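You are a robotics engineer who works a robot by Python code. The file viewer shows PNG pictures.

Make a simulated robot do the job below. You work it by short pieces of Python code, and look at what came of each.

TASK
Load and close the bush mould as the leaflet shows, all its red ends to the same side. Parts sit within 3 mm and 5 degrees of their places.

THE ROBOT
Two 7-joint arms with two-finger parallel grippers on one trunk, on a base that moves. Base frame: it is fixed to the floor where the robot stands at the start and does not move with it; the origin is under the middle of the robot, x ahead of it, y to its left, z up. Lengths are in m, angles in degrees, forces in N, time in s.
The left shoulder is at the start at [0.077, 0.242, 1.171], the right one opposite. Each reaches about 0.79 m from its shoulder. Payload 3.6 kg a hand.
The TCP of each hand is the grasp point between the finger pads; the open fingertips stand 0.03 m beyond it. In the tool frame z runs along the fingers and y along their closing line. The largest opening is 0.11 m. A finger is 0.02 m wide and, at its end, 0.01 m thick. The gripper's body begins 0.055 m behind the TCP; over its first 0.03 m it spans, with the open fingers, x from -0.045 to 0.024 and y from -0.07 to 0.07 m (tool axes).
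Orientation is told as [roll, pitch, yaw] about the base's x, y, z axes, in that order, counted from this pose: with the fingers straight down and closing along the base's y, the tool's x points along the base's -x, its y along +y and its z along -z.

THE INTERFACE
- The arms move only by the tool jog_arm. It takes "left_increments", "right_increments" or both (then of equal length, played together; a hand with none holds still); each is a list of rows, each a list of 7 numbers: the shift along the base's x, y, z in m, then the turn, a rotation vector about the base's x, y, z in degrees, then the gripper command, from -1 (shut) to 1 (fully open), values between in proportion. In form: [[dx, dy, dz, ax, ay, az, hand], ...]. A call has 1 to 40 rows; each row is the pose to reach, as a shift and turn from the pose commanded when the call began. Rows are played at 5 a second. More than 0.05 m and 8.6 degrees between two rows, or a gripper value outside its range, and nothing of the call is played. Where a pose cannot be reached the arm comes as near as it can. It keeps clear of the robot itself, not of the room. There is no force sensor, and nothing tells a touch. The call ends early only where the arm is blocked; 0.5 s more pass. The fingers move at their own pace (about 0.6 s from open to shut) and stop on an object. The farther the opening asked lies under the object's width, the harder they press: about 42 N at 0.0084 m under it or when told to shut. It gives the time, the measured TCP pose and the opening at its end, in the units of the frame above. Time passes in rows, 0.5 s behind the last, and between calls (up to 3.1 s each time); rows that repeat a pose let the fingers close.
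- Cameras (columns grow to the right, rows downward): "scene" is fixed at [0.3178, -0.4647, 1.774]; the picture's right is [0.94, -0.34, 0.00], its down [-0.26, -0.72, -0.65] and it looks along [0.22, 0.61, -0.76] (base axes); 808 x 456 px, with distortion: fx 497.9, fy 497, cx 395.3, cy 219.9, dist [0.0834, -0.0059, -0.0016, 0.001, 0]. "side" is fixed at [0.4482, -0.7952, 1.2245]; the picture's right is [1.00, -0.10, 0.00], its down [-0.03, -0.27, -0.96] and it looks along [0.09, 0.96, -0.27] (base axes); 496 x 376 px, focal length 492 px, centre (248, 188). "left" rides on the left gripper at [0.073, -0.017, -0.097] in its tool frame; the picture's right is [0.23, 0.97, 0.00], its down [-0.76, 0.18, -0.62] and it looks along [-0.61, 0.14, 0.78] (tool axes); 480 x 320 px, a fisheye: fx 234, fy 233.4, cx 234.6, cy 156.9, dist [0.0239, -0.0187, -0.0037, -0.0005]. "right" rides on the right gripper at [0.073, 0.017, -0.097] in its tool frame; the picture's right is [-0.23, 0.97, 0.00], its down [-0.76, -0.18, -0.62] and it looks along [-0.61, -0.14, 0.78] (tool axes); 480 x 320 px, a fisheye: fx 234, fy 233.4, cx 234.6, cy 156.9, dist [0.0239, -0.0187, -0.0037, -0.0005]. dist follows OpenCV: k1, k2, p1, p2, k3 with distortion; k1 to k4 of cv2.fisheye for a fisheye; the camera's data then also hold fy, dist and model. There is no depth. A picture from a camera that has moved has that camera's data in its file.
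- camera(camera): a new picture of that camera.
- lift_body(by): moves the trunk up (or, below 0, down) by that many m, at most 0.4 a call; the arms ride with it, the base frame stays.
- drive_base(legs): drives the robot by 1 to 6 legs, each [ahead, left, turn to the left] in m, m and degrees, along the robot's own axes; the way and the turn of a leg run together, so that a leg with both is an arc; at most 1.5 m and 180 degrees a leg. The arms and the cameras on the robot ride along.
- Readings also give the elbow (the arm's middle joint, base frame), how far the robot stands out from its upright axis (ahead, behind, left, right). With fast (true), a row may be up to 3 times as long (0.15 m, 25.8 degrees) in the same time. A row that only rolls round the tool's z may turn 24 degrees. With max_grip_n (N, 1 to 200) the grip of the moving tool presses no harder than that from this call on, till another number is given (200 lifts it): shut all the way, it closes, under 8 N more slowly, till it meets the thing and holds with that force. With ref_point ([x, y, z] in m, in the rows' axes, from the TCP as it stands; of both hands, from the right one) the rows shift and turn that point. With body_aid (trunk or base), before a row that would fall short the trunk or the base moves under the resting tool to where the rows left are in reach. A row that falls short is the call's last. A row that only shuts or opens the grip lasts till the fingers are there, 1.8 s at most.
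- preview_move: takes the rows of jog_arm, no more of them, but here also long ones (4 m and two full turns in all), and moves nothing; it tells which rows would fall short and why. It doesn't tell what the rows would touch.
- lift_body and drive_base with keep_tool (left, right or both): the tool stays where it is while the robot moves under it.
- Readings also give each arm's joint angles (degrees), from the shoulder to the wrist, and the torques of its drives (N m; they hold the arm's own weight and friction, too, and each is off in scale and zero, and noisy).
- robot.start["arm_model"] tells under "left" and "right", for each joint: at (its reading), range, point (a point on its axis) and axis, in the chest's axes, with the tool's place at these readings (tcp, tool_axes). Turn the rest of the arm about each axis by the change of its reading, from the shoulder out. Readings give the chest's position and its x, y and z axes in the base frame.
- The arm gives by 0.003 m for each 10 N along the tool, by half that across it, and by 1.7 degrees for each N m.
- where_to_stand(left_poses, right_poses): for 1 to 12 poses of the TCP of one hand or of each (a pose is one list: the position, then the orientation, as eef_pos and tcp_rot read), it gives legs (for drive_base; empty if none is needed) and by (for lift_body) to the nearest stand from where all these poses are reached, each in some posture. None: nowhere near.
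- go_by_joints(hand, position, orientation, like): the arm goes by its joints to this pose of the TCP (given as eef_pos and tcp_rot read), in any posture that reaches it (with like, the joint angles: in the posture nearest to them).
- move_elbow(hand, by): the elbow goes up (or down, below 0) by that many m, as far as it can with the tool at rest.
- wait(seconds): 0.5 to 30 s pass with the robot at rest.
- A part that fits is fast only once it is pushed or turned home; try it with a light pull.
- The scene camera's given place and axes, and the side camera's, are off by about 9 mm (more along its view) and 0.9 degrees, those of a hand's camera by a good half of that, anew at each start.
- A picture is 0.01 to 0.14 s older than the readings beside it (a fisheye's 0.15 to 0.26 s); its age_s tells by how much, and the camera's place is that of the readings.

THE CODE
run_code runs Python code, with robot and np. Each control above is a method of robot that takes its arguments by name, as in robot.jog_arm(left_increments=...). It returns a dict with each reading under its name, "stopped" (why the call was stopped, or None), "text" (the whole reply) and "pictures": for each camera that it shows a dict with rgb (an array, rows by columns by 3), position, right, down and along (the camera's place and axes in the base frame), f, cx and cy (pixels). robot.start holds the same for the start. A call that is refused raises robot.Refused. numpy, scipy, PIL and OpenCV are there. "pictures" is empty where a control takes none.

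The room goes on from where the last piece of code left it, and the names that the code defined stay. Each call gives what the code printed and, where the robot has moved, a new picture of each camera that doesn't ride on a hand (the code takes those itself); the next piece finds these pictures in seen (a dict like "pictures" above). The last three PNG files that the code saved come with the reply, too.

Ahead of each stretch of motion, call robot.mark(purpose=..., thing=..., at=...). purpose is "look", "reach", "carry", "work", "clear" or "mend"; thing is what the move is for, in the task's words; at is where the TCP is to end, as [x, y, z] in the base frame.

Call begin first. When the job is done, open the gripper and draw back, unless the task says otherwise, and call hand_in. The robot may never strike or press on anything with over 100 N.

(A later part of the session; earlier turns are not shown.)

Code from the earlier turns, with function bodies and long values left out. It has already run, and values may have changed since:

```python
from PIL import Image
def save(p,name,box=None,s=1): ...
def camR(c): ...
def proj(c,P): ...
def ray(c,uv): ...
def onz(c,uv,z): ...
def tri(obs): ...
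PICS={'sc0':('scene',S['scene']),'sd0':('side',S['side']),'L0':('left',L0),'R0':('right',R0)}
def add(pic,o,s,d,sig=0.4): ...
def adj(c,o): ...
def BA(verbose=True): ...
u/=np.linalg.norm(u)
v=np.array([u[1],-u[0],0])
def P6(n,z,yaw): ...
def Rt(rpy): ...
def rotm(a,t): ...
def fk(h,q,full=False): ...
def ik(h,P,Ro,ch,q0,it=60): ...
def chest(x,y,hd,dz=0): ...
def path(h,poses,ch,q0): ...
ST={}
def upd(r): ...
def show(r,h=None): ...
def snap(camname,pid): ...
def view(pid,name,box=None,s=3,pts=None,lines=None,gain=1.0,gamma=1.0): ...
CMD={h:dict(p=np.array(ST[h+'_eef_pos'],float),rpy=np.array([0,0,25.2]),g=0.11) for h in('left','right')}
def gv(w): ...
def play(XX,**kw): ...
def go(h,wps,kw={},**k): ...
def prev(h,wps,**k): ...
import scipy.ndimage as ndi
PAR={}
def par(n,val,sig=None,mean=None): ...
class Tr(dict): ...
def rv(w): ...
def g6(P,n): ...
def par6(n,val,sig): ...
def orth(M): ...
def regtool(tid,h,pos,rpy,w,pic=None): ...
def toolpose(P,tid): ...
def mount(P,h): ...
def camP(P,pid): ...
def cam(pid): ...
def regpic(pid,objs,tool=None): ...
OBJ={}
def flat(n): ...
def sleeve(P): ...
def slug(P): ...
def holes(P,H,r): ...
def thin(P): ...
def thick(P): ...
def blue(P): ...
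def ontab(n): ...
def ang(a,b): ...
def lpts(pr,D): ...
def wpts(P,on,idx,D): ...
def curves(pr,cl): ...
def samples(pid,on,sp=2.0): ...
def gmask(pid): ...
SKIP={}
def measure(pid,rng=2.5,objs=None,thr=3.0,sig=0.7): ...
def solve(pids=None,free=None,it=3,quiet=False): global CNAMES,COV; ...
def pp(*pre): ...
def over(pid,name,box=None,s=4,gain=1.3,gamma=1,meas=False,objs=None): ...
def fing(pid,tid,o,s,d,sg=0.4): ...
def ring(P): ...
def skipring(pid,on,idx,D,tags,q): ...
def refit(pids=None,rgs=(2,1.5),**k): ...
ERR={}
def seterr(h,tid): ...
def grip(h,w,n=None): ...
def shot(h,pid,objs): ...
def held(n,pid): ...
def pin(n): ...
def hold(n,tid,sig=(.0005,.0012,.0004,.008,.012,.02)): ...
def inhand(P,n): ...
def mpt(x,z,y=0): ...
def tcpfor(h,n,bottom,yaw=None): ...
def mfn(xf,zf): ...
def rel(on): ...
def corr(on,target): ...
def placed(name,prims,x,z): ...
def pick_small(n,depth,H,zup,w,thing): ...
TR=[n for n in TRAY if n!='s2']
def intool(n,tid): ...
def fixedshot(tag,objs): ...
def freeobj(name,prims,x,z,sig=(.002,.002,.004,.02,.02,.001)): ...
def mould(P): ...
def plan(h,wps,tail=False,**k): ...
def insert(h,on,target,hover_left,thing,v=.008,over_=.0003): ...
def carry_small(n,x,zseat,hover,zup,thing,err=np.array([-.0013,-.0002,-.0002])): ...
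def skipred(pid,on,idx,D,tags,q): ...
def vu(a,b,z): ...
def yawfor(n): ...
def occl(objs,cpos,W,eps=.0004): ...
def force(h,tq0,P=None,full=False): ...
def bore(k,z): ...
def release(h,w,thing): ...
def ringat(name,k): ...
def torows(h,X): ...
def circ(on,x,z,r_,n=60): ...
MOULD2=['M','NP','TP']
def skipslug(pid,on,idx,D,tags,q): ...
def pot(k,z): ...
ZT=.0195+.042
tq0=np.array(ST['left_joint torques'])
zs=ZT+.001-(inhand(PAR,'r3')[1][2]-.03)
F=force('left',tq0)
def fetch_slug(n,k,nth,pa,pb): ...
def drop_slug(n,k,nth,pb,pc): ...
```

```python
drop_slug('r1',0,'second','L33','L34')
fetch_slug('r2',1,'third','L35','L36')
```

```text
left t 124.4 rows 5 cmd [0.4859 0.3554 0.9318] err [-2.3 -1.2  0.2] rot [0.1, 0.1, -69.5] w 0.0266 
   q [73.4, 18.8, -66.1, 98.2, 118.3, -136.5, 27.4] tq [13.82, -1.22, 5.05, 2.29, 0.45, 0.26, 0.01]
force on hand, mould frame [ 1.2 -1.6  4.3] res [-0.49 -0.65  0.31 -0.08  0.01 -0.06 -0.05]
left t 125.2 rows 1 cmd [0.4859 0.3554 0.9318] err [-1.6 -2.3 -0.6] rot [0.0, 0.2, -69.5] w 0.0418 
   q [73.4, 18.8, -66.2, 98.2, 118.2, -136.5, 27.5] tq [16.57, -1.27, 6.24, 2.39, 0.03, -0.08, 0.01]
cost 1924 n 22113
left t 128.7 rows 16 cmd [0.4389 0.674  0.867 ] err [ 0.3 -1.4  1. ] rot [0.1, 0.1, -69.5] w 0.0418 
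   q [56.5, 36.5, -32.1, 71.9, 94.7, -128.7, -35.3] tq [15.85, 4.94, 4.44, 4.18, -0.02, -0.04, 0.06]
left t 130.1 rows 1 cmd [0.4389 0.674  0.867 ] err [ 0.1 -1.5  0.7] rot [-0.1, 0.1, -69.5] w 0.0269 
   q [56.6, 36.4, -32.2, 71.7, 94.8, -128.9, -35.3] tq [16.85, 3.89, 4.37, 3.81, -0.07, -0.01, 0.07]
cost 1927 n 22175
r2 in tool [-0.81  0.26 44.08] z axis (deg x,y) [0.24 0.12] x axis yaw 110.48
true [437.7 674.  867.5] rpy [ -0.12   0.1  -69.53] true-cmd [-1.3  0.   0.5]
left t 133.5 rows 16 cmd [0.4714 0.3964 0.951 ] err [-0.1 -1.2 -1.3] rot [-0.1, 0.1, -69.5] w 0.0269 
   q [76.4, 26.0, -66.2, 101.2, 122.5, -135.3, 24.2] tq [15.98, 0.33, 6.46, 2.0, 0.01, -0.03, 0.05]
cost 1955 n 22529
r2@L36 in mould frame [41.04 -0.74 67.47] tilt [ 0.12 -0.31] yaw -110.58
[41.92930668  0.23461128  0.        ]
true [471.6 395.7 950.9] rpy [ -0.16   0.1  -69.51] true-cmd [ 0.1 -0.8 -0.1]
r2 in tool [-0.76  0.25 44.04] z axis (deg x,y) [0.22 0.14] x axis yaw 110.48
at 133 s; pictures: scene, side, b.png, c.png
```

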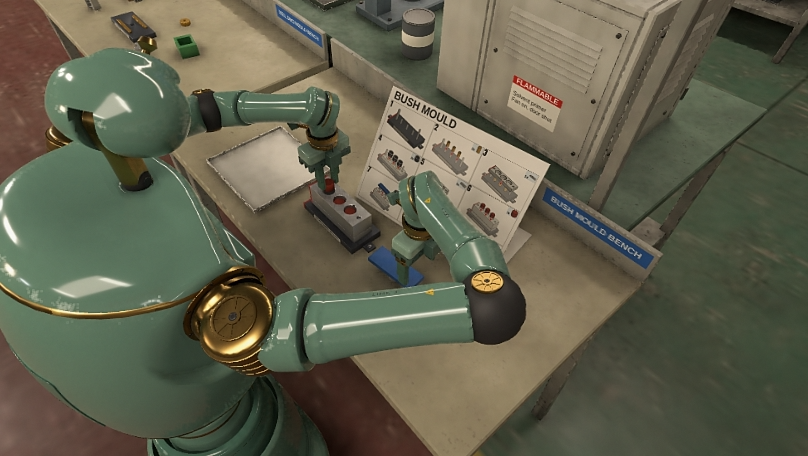

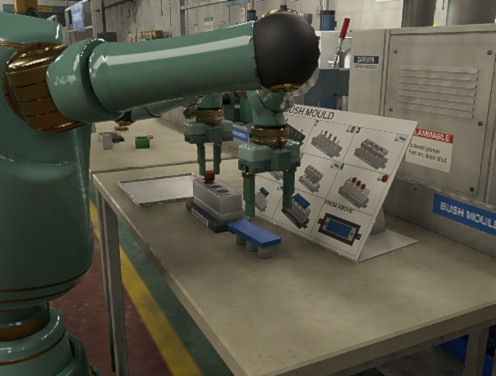

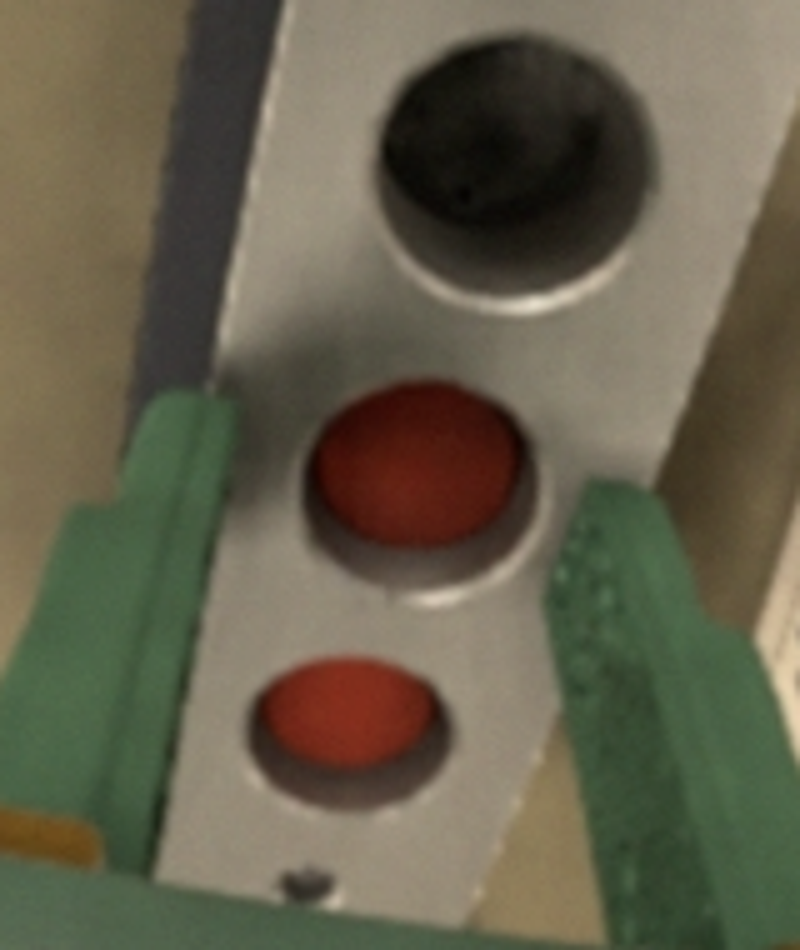

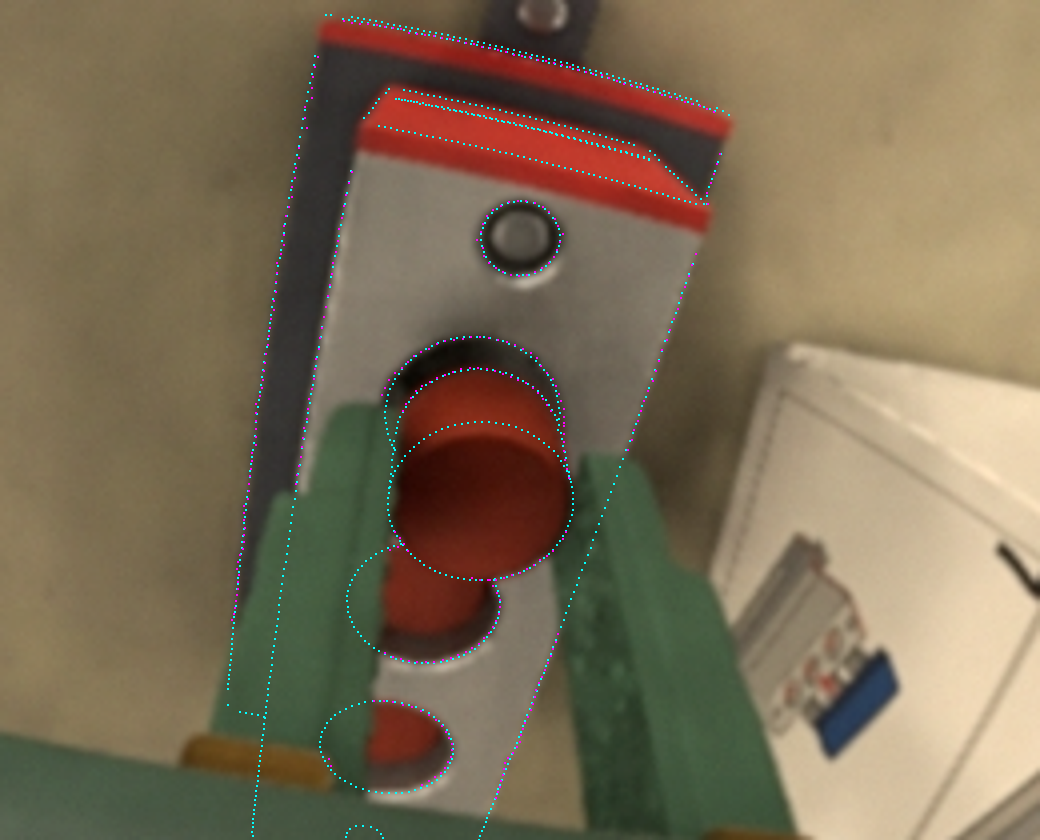

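```python
ZT+=.001
drop_slug('r2',1,'third','L36','L37')
fixedshot('9',MOULD2+['U'])
# height of the slugs' tops from the far edge of their red faces
def slugtop(pid,k):
    c=cam(pid);a=PICS[pid][1]['rgb'].astype(float);red=(a[...,0]-a[...,1])/(a.sum(2)+10)
    zs=np.arange(.040,.064,.0005);sc_=[]
    for z in zs:
        an=np.radians(np.linspace(130,230,21));Ro,t=OBJ['TP'][0](PAR);val=[]
        for dr in(-.001,.001):
            W=t+np.c_[k*PAR['pitch']+(PAR['rR']+dr)*np.cos(an),(PAR['rR']+dr)*np.sin(an),z-.0195+0*an]@Ro.T;q=proj(c,W)-.5
            val.append(ndi.map_coordinates(red,[q[:,1],q[:,0]],order=1).mean())
        sc_.append(val[0]-val[1])
    return round(zs[np.argmax(sc_)]*1e3,1)
print(slugtop('L31',-1),slugtop('L34',-1),slugtop('L34',0),slugtop('L37',0),slugtop('L37',1))
refit(['R14'],(3,2,1.5)); pp('U','UL UW Uh UH UR'); seterr('right','tR14')
```

```text
left t 134.7 rows 5 cmd [0.4702 0.3969 0.933 ] err [-1.3 -0.5  2. ] rot [0.0, 0.0, -69.5] w 0.0269 
   q [72.5, 25.7, -64.4, 101.3, 119.1, -135.7, 23.2] tq [14.57, -0.07, 5.26, 2.59, 0.2, -0.07, 0.11]
force on hand, mould frame [-0.5 -1.3  2.4] res [-0.08 -0.67 -0.26  0.74 -0.02 -0.06  0.06]
left t 135.3 rows 1 cmd [0.4702 0.3969 0.933 ] err [-0.8 -1.9  0.2] rot [0.0, 0.1, -69.6] w 0.0417 
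   q [72.4, 25.7, -64.5, 101.5, 119.0, -135.7, 23.3] tq [16.39, 0.03, 5.8, 2.2, 0.02, -0.07, 0.03]
cost 1982 n 22859
49.5 51.0 51.0 51.5 50.5
cost 1987 n 22964
U.x=554.4±0.2 U.y=150.2±0.3 U.th=117.61°
UL=63.8±0.2 UW=23.8±0.1 Uh=29.6±0.3 UH=40.7±0.2 UR=14.9±0.2
true [577.   86.6 953.5] rpy [  0.01  -0.06 -62.49] true-cmd [-0.7 -2.2 -1.5]
at 135 s; pictures: scene, side, b.png
```

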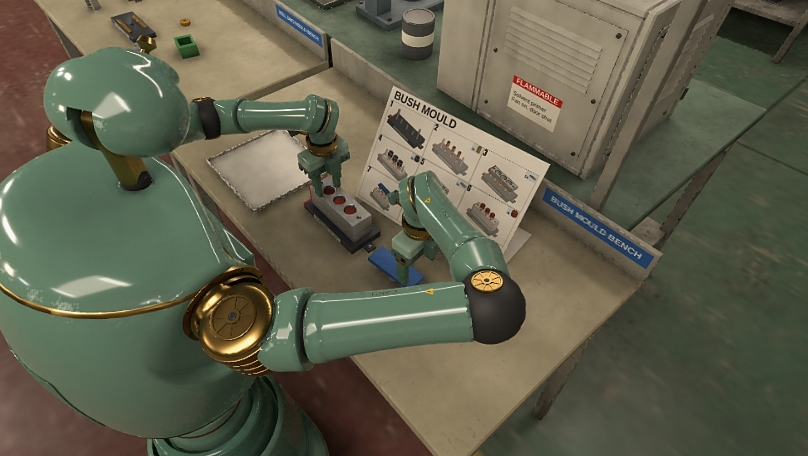

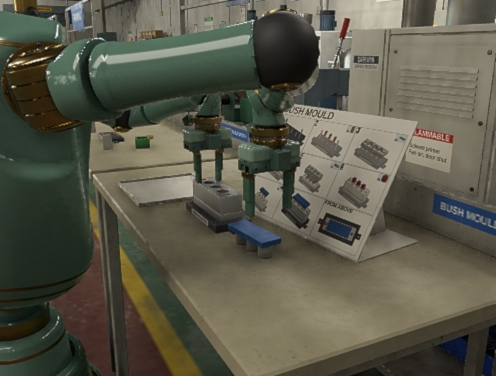

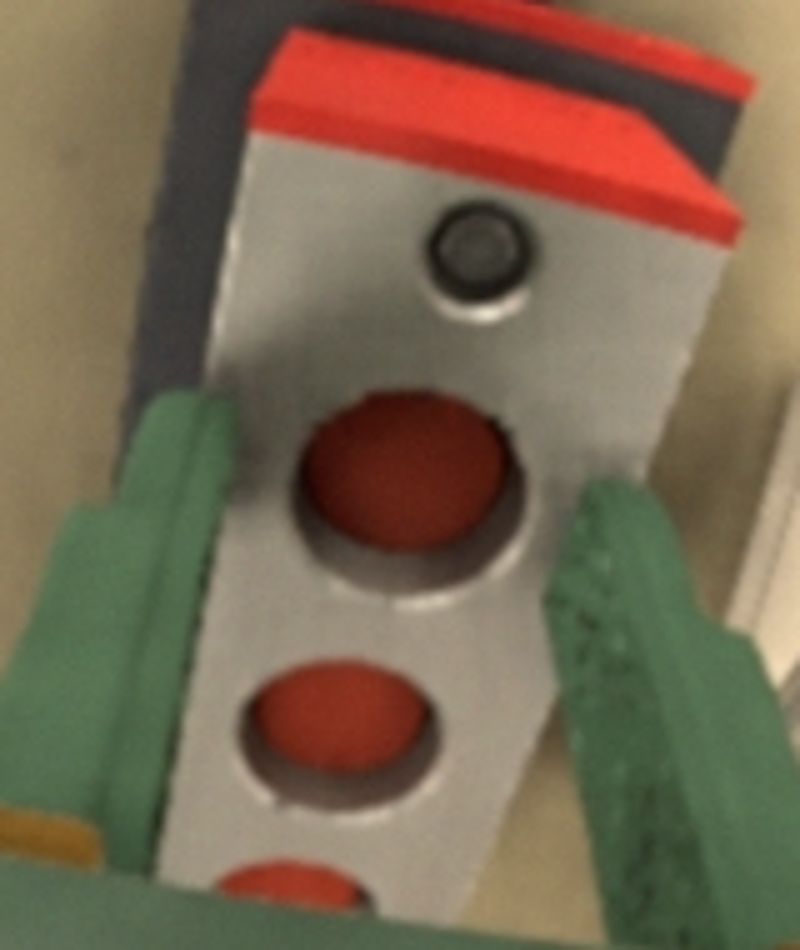

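```python
p0=CMD['left']['p']
XL=plan('left',[dict(p=[p0[0],p0[1],.975],v=.03,b=.025),dict(p=vu(.52,.47,1.0),g=.11)])
tg=np.array([PAR['U.x'],PAR['U.y'],PAR['tabz']+PAR['Uh']-.004+.03]); c=tg-np.array([-.0008,-.0015,-.0005]); yU=np.degrees(PAR['U.th'])+180
XR=plan('right',[dict(p=c+[0,0,.05],yaw=yU,v=.02,b=.025),dict(p=c,v=.012)])
XR=np.vstack([np.repeat(np.r_[CMD['right']['p'],CMD['right']['rpy'],CMD['right']['g']][None],2,0),XR])
robot.mark(purpose='reach',thing='blue ram',at=tg.tolist())
r=play({'left':XL,'right':XR})
r=grip('right',0)
shot('right','R15',[]); hold('U','tR15',(.0007,.0015,.0004,.004,.006,.012)); held('U','R15'); refit(['R15'],(3,2,1.5)); pin('U'); seterr('right','tR15'); pp('tR15','hU','UL UW UH')
over('R15','a.png',(120,0,360,220),4.5,gain=1.3,meas=True);
```

```text
left t 138.0 rows 12 cmd [0.3216 0.6228 1.    ] err [-0.3  0.8  0.3] rot [-0.1, 0.0, -69.3] w 0.108 
   q [65.2, 67.5, -44.6, 111.2, 134.2, -136.1, -5.6] tq [11.8, 4.55, 6.05, 0.87, -0.05, -0.1, 0.06]
right t 138.0 rows 12 cmd [0.5552 0.1517 0.8757] err [-0.8 -1.5  0.2] rot [-0.1, -0.1, -62.5] w 0.0759 
   q [102.4, 35.2, -113.8, 108.7, -117.9, 81.0, -41.6] tq [13.86, 0.23, 6.12, 0.11, -0.23, -0.1, 0.16]
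right t 139.1 rows 1 cmd [0.5552 0.1517 0.8757] err [-0.7 -1.7 -0.3] rot [-0.1, 0.0, -62.5] w 0.0474 
   q [102.3, 35.3, -113.8, 108.7, -117.9, 81.0, -41.6] tq [14.77, -0.22, 7.03, -0.11, -0.09, 0.05, 0.03]
cost 2000 n 23145
U in tool [ 0.7  -0.01 55.42] z axis (deg x,y) [ 0.11 -0.03] x axis yaw 0.03
true [555.1 150.  875.1] rpy [ -0.01   0.03 -62.46] true-cmd [-0.1 -1.7 -0.6]
tR15.x=0.0±0.4 tR15.y=-0.1±0.4 tR15.z=-0.1±0.4 tR15.a=-0.00° tR15.b=0.00° tR15.c=0.00°
hU.x=0.2±0.5 hU.y=0.5±0.5 hU.z=-0.1±0.3 hU.a=-0.02° hU.b=-0.08° hU.c=0.09°
UL=63.9±0.2 UW=23.8±0.1 UH=40.7±0.2
at 139 s; pictures: scene, side, a.png
```

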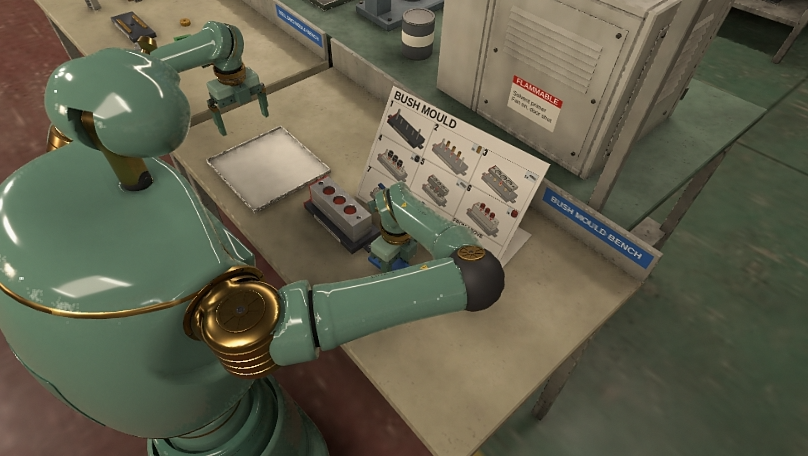

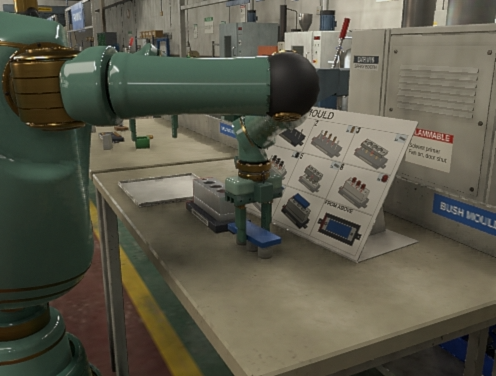

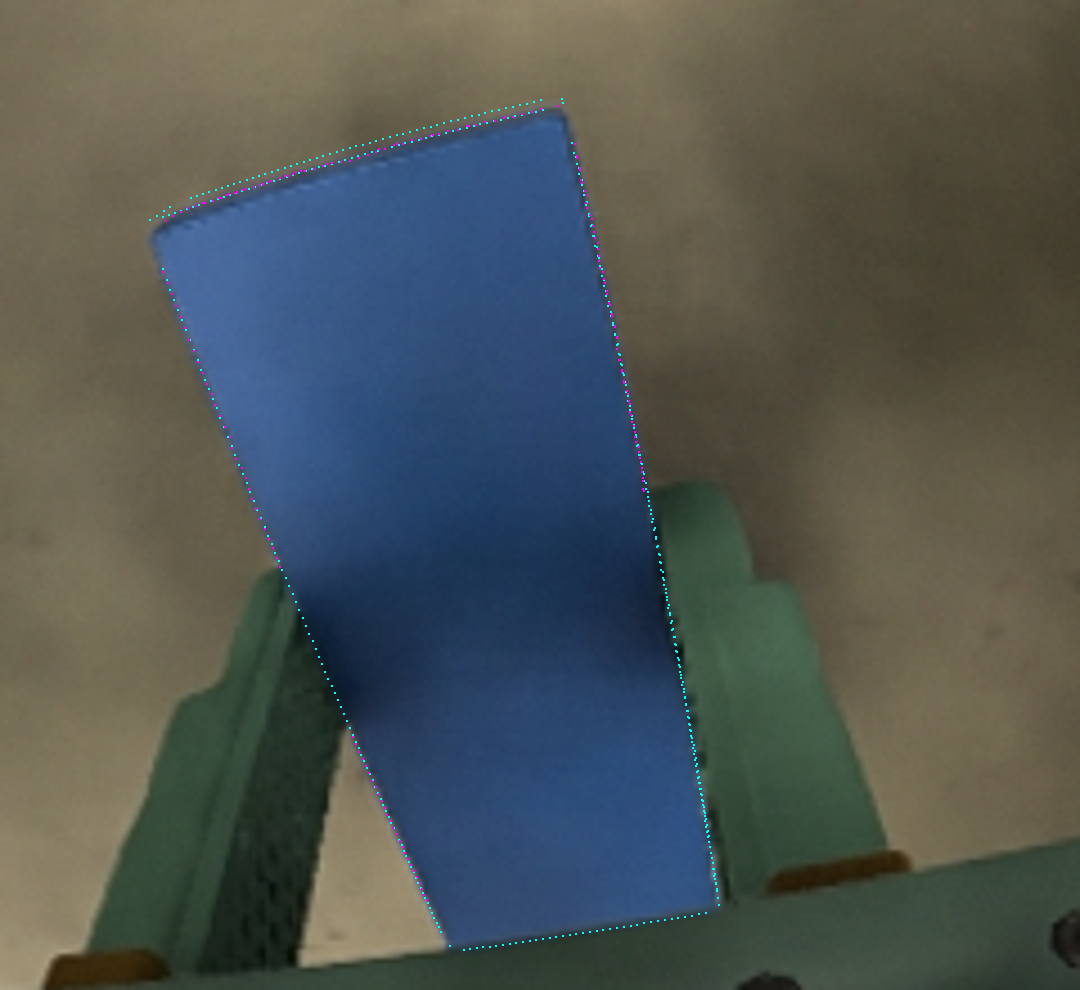

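```python
def skipU(pid,on,idx,D,tags,q):
    if not on.startswith('U@') or pid[0]!='R': return np.zeros(len(idx),bool)
    return (idx==0)&(D[:,2]>.999)&((D[:,0]>.999)|(D[:,1]<.001))
SKIP['U']=skipU
refit(['R15'],(3,2.5,1.5)); pin('U'); pp('hU','U','UL')
Rl,tl=inhand(PAR,'U'); yM3=np.degrees(PAR['M.th']+PAR['oTP.c'])+180+np.degrees(np.arctan2(Rl[1,0],Rl[0,0]))+.1
pc=pot(0,.052); fin=tcpfor('right','U',mpt(pc[0],pc[2],pc[1]),yM3); c=fin-np.array([-.0006,-.0006,-.0003]); p0=CMD['right']['p']; print(fin,yM3)
wp=[dict(p=[p0[0],p0[1],.98],v=.025,b=.018),dict(p=[c[0],c[1],.98],yaw=yM3,b=.012),dict(p=c+[0,0,.016],v=.012)]
prev('right',wp,tail=True); X=plan('right',wp,tail=True)
for x in X: print(round(x[:3]@v,3),round(x[:3]@u,3),x[2].round(3),x[5].round(1))
robot.mark(purpose='carry',thing='blue ram into the pots',at=fin.tolist())
r=play({'right':X})
shot('right','R16',MOULD2); held('U','R16'); fixedshot('10',MOULD2+['U@R16'])
refit(['R16','sd10','sc10'],(2.5,2,1.5)); rel('U@R16'); rel('TP'); seterr('right','tR16'); pin('U')
over('R16','a.png',(120,0,360,220),4.5,gain=1.3,meas=True)
a=over('sd10',None,(175,150,265,245),8,gain=1.5);b=view('sd10',None,(175,150,265,245),8,gain=1.5)
im=Image.new('RGB',(1440,760));im.paste(a,(0,0));im.paste(b,(720,0));im.save('c.png')
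```

```text
cost 1990 n 23099
U in tool [-0.23 -0.01 55.37] z axis (deg x,y) [-0.05 -0.01] x axis yaw 0.09
hU.x=-0.3±0.5 hU.y=0.5±0.5 hU.z=-0.1±0.3 hU.a=-0.01° hU.b=0.08° hU.c=0.15°
U.x=554.4±0.2 U.y=150.1±0.3 U.th=117.60°
UL=63.8±0.2
[0.48538826 0.35651247 0.94684601] 290.78905559999805
15 every row is in reach
0.573 -0.053 0.882 297.6
0.573 -0.053 0.9 297.6
0.573 -0.053 0.923 297.6
0.573 -0.053 0.947 297.6
0.573 -0.051 0.971 297.6
0.574 -0.019 0.98 296.5
0.576 0.018 0.98 295.4
0.577 0.056 0.98 294.2
0.578 0.094 0.98 293.0
0.579 0.132 0.98 291.8
0.58 0.163 0.975 290.8
0.581 0.163 0.966 290.8
0.581 0.163 0.964 290.8
0.581 0.163 0.963 290.8
0.581 0.163 0.963 290.8
right t 142.3 rows 15 cmd [0.486  0.3571 0.9631] err [-1.5 -1.   1.2] rot [-0.2, 0.2, -69.4] w 0.0474 
   q [107.2, -1.1, -103.6, 78.7, -107.0, 93.4, -35.6] tq [17.23, 1.85, 7.18, -1.21, -0.2, -0.14, 0.08]
cost 2045 n 23766
U@R16 in mould frame [ 0.05  1.66 67.76] tilt [-0.26 -0.1 ] yaw -0.1
TP in mould frame [ 0.    0.23 19.41] tilt [0.11 0.05] yaw 0.02
true [484.3 355.9 962.8] rpy [ -0.15   0.13 -69.38] true-cmd [-1.7 -1.2 -0.3]
U in tool [-0.19 -0.08 55.56] z axis (deg x,y) [-0.12 -0.06] x axis yaw 0.14
at 142 s; pictures: scene, side, a.png, c.png
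```

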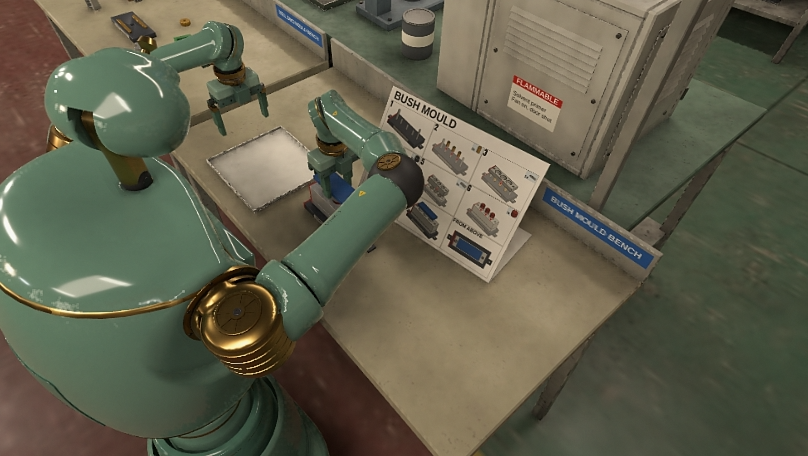

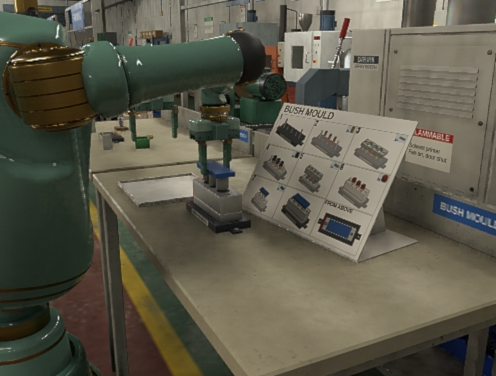

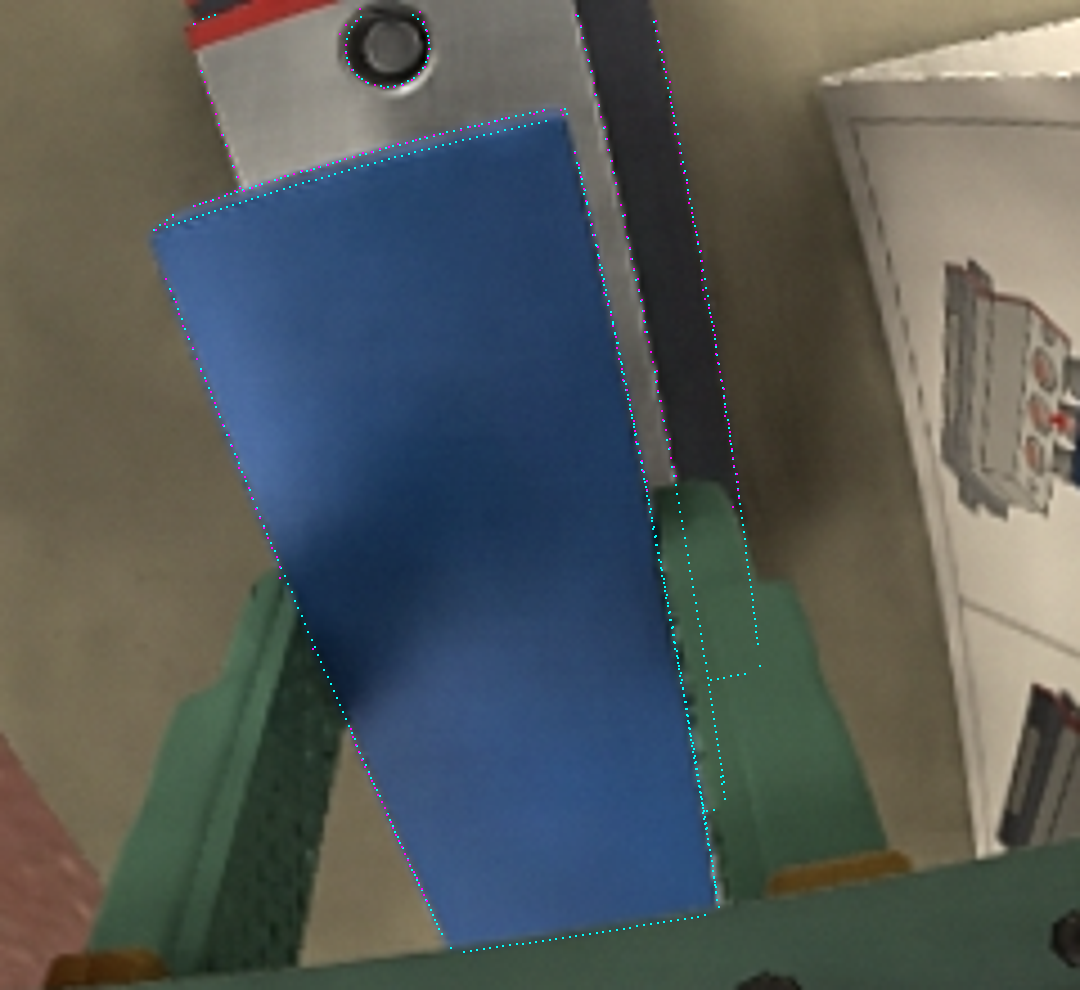

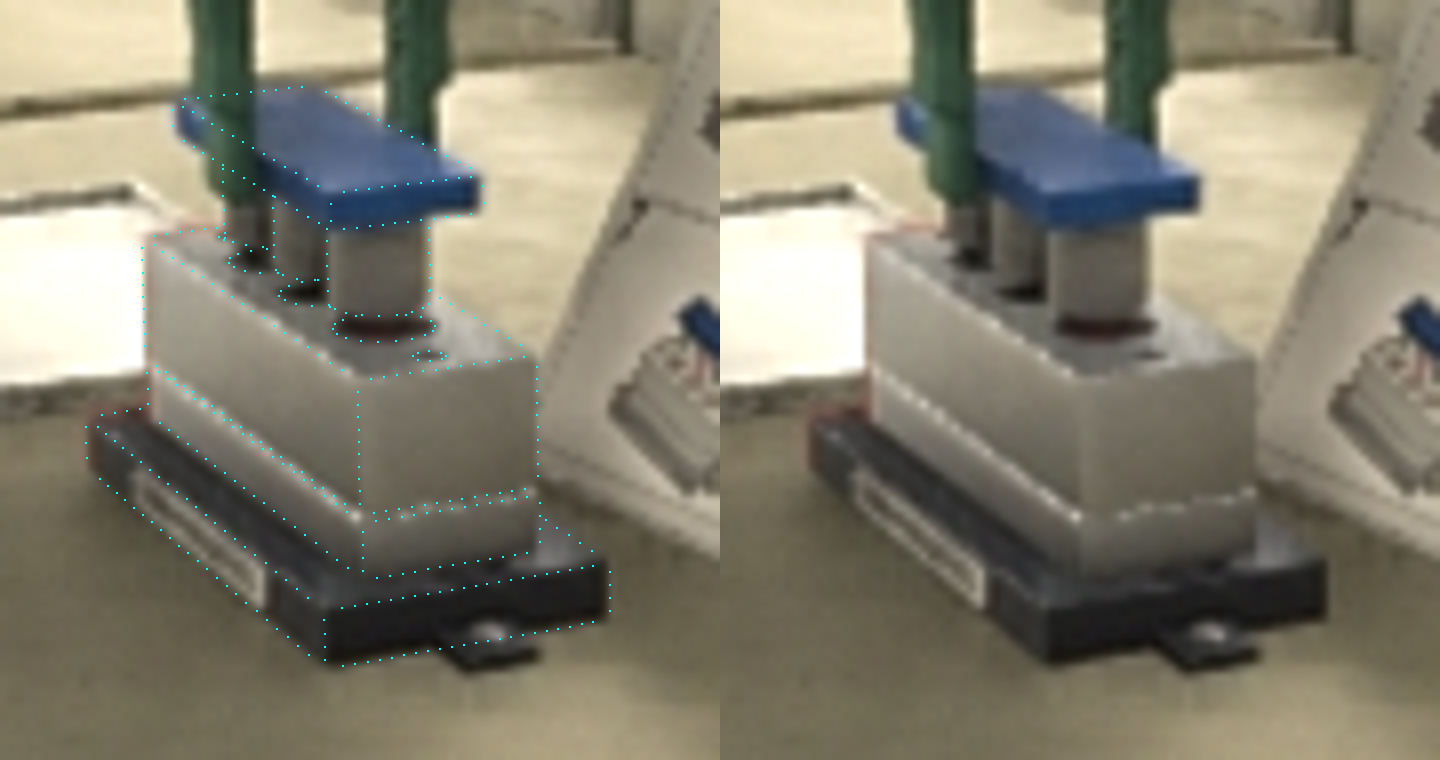

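```python
tqU=np.array(ST['right_joint torques']); pc=pot(0,.0515); pc[1]-=.0002
d=corr('U@R16',pc); cfin=CMD['right']['p']+d; print(d)
robot.mark(purpose='carry',thing='blue ram into the pots',at=(cfin+ERR['right']).tolist())
r=go('right',[dict(p=cfin+[0,0,.0135],yaw=yM3+.1,v=.0025,b=.001),dict(p=cfin,v=.004)],ramp=1.5,tail=True)
force('right',tqU,np.array(ST['right_eef_pos'])-[0,0,.05])
shot('right','R17',MOULD2); held('U','R17'); fixedshot('11',MOULD2+['U@R17'])
refit(['R17','sd11'],(2.5,2,1.5)); rel('U@R17'); rel('TP'); seterr('right','tR17'); pin('U')
over('R17','a.png',(120,0,360,220),3.5,gain=1.3)
a=over('sd11',None,(175,150,265,245),8,gain=1.5);b=view('sd11',None,(175,150,265,245),8,gain=1.5)
im=Image.new('RGB',(1440,760));im.paste(a,(0,0));im.paste(b,(720,0));im.save('c.png')
```

```text
[ 0.00154495  0.00053353 -0.01625975]
right t 144.2 rows 9 cmd [0.4875 0.3576 0.9469] err [-2.  -1.7  1.1] rot [-0.2, 0.1, -69.4] w 0.0474 
   q [105.5, -1.6, -104.5, 77.6, -107.6, 92.1, -35.7] tq [15.01, 0.95, 5.73, -1.71, -0.68, -0.6, 0.09]
force on hand, mould frame [-1.5  2.   6.6] res [-0.16 -0.84  0.15 -0.2  -0.05  0.05  0.01]
cost 2087 n 24295
U@R17 in mould frame [-0.07 -0.41 52.98] tilt [-0.2  -0.08] yaw -0.08
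TP in mould frame [ 0.    0.21 19.45] tilt [0.11 0.02] yaw 0.02
true [486.3 356.6 948.2] rpy [ -0.16   0.07 -69.35] true-cmd [-1.2 -1.   1.3]
U in tool [-0.2  -0.12 55.72] z axis (deg x,y) [-0.13 -0.08] x axis yaw 0.15
at 144 s; pictures: scene, side, a.png, c.png
```

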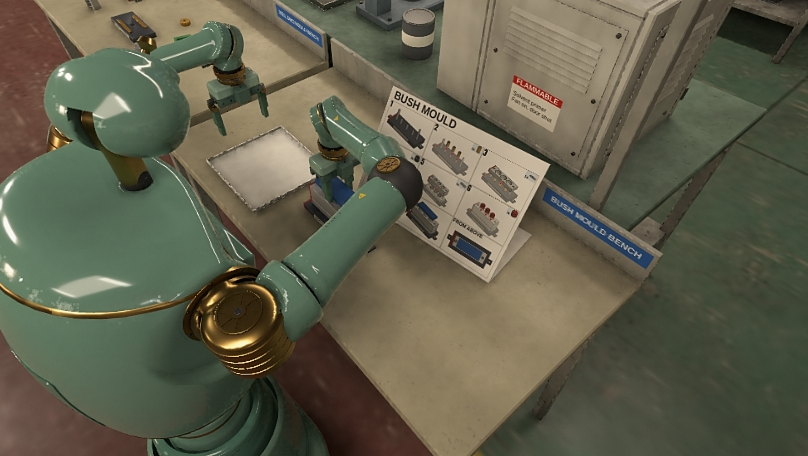

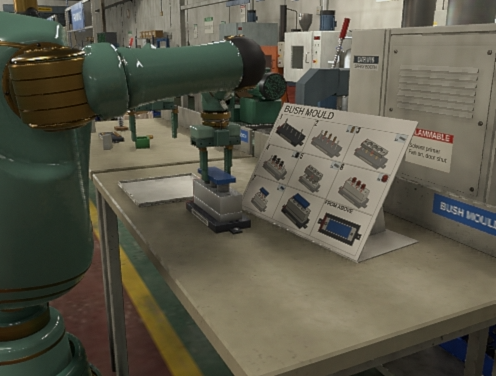

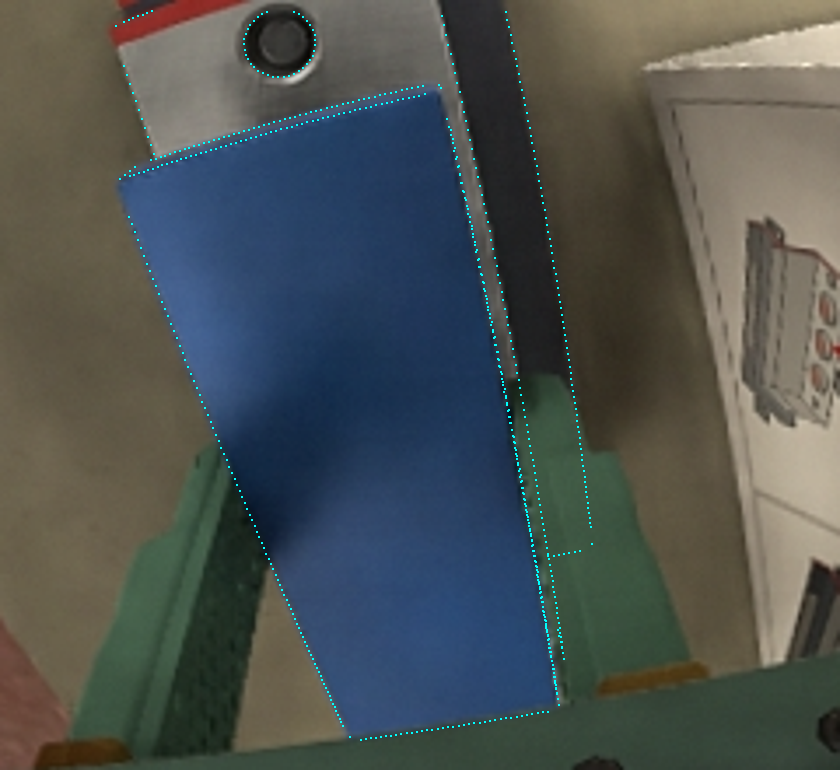

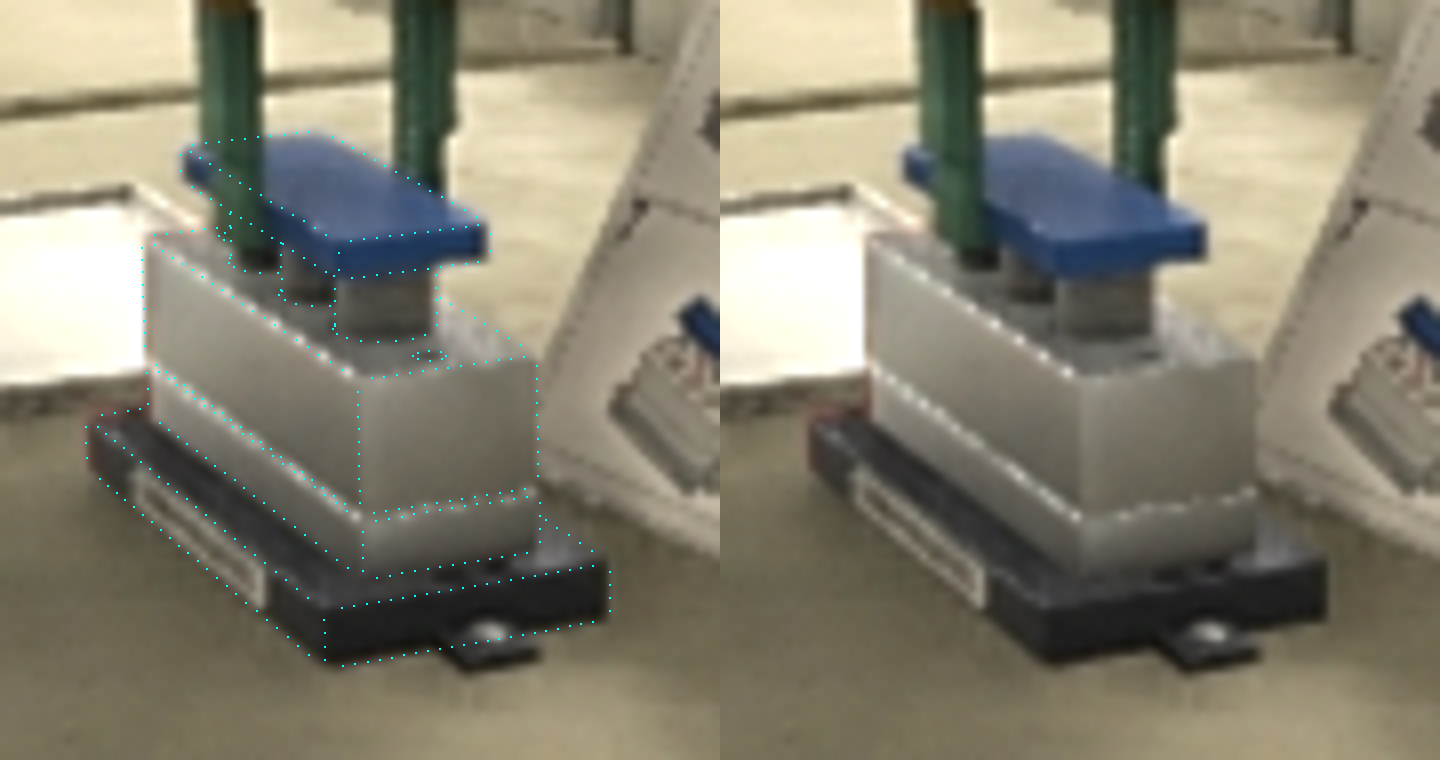

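```python
p0=CMD['right']['p'].copy(); end=vu(.52,-.12,1.02)
robot.mark(purpose='clear',thing='blue ram',at=end.tolist())
r=grip('right',.08); assert ST['right_width']>.07
wp=[dict(p=p0+[0,0,.06],v=.025,b=.02),dict(p=end,g=.11)]
prev('right',wp); r=go('right',wp)
freeobj('UP',blue,lambda P:0,lambda P:.053,(.003,.003,.004,.03,.03,.03))
fixedshot('12',MOULD2+['UP']); refit(['sc12','sd12'],(2,1.5,1.5)); rel('UP'); rel('TP'); rel('NP'); pp('oUP')
a=view('sd12',None,(175,150,265,245),8,gain=1.5);b=view('sc12',None,(295,160,385,255),8,gain=1.5)
im=Image.new('RGB',(1440,760));im.paste(a,(0,0));im.paste(b,(720,0));im.save('c.png')
view('sc12','a.png',(395,195,450,245),12,gain=1.3); show(r)
```

```text
right t 144.8 rows 1 cmd [0.4875 0.3576 0.9469] err [ 0.6 -1.6  0. ] rot [-0.1, 0.0, -69.3] w 0.0797 
   q [105.4, -1.7, -104.6, 77.4, -107.7, 92.0, -35.7] tq [15.49, 1.64, 6.64, -0.53, -0.26, -0.13, 0.13]
12 every row is in reach
right t 147.6 rows 12 cmd [0.529  0.0705 1.02  ] err [-1.3  0.5  0.8] rot [-0.1, 0.0, -69.2] w 0.1096 
   q [122.6, 53.0, -108.8, 127.2, -108.7, 98.4, -44.7] tq [11.3, -2.37, 5.57, -1.57, -0.1, 0.0, 0.07]
cost 2148 n 24909
cost 2148 n 24908
UP in mould frame [ 0.84 -0.88 52.28] tilt [-0.01  0.28] yaw -0.36
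TP in mould frame [-0.    0.22 19.46] tilt [ 0.09 -0.01] yaw 0.02
NP in mould frame [-0.01 -0.34 -0.18] tilt [0.05 0.01] yaw 0.11
oUP.x=0.8±0.9 oUP.y=-0.9±0.6 oUP.z=-0.7±0.6 oUP.a=-0.28° oUP.b=-0.01° oUP.c=-0.36°
t 147.6 stopped None
left [0.3213, 0.6235, 1.0002] [-0.1, 0.0, -69.3] 0.108 q [65.2, 67.4, -44.6, 111.2, 134.2, -136.1, -5.6] tq [12.13, 4.84, 6.16, 1.05, -0.05, -0.1, 0.1]
right [0.5277, 0.071, 1.0208] [-0.1, 0.0, -69.2] 0.1096 q [122.6, 53.0, -108.8, 127.2, -108.7, 98.4, -44.7] tq [11.3, -2.37, 5.57, -1.57, -0.1, 0.0, 0.07]
at 148 s; pictures: scene, side, c.png, a.png
```

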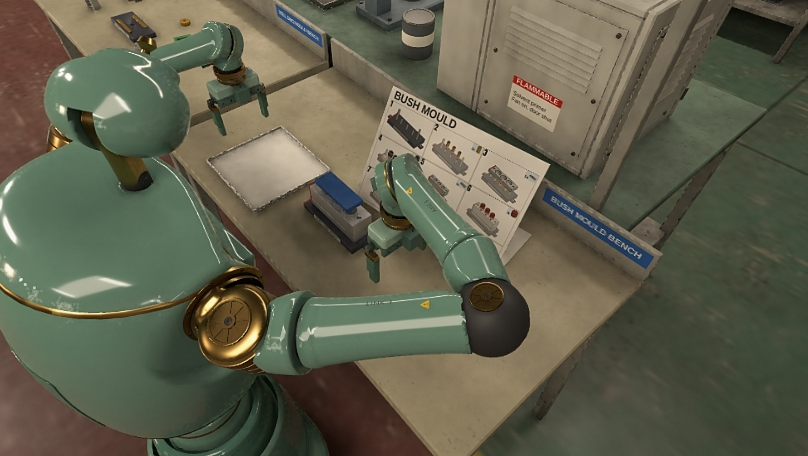

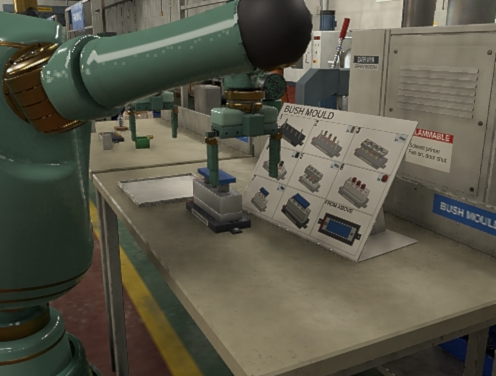

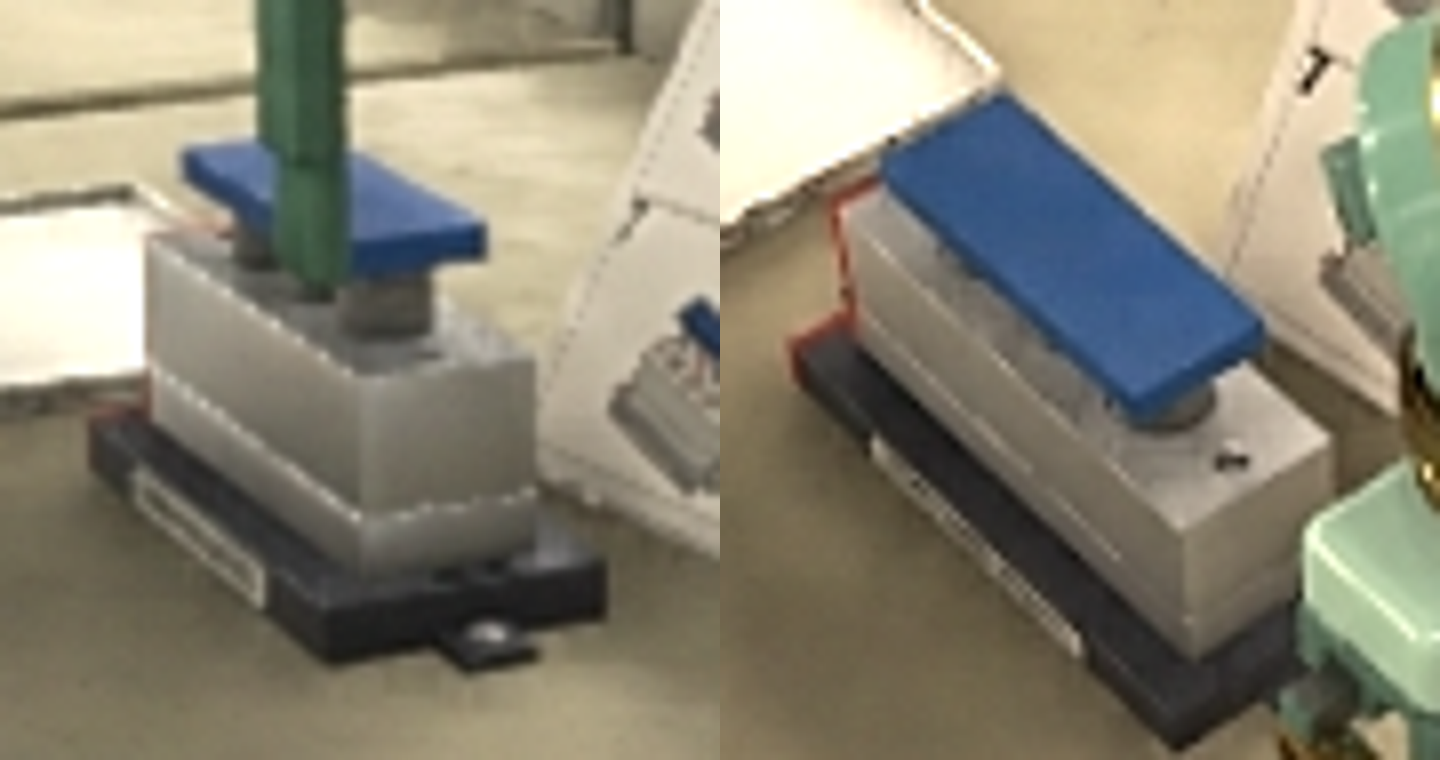

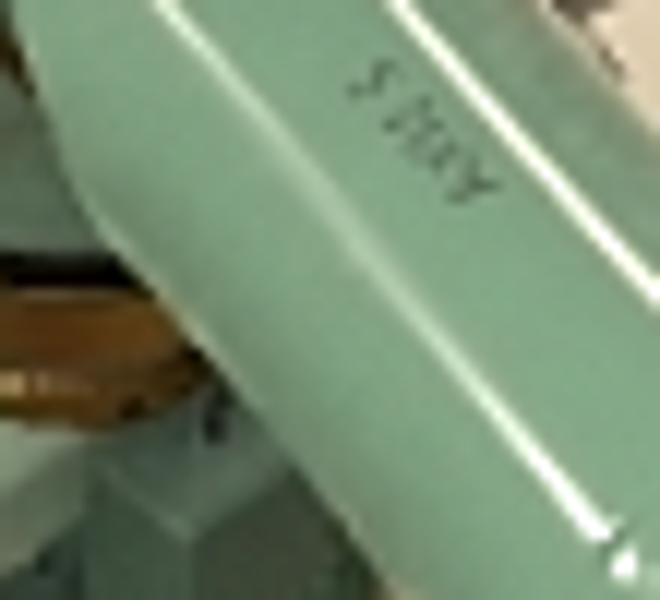

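Request:
hand_in()

```text
Handed in.
```

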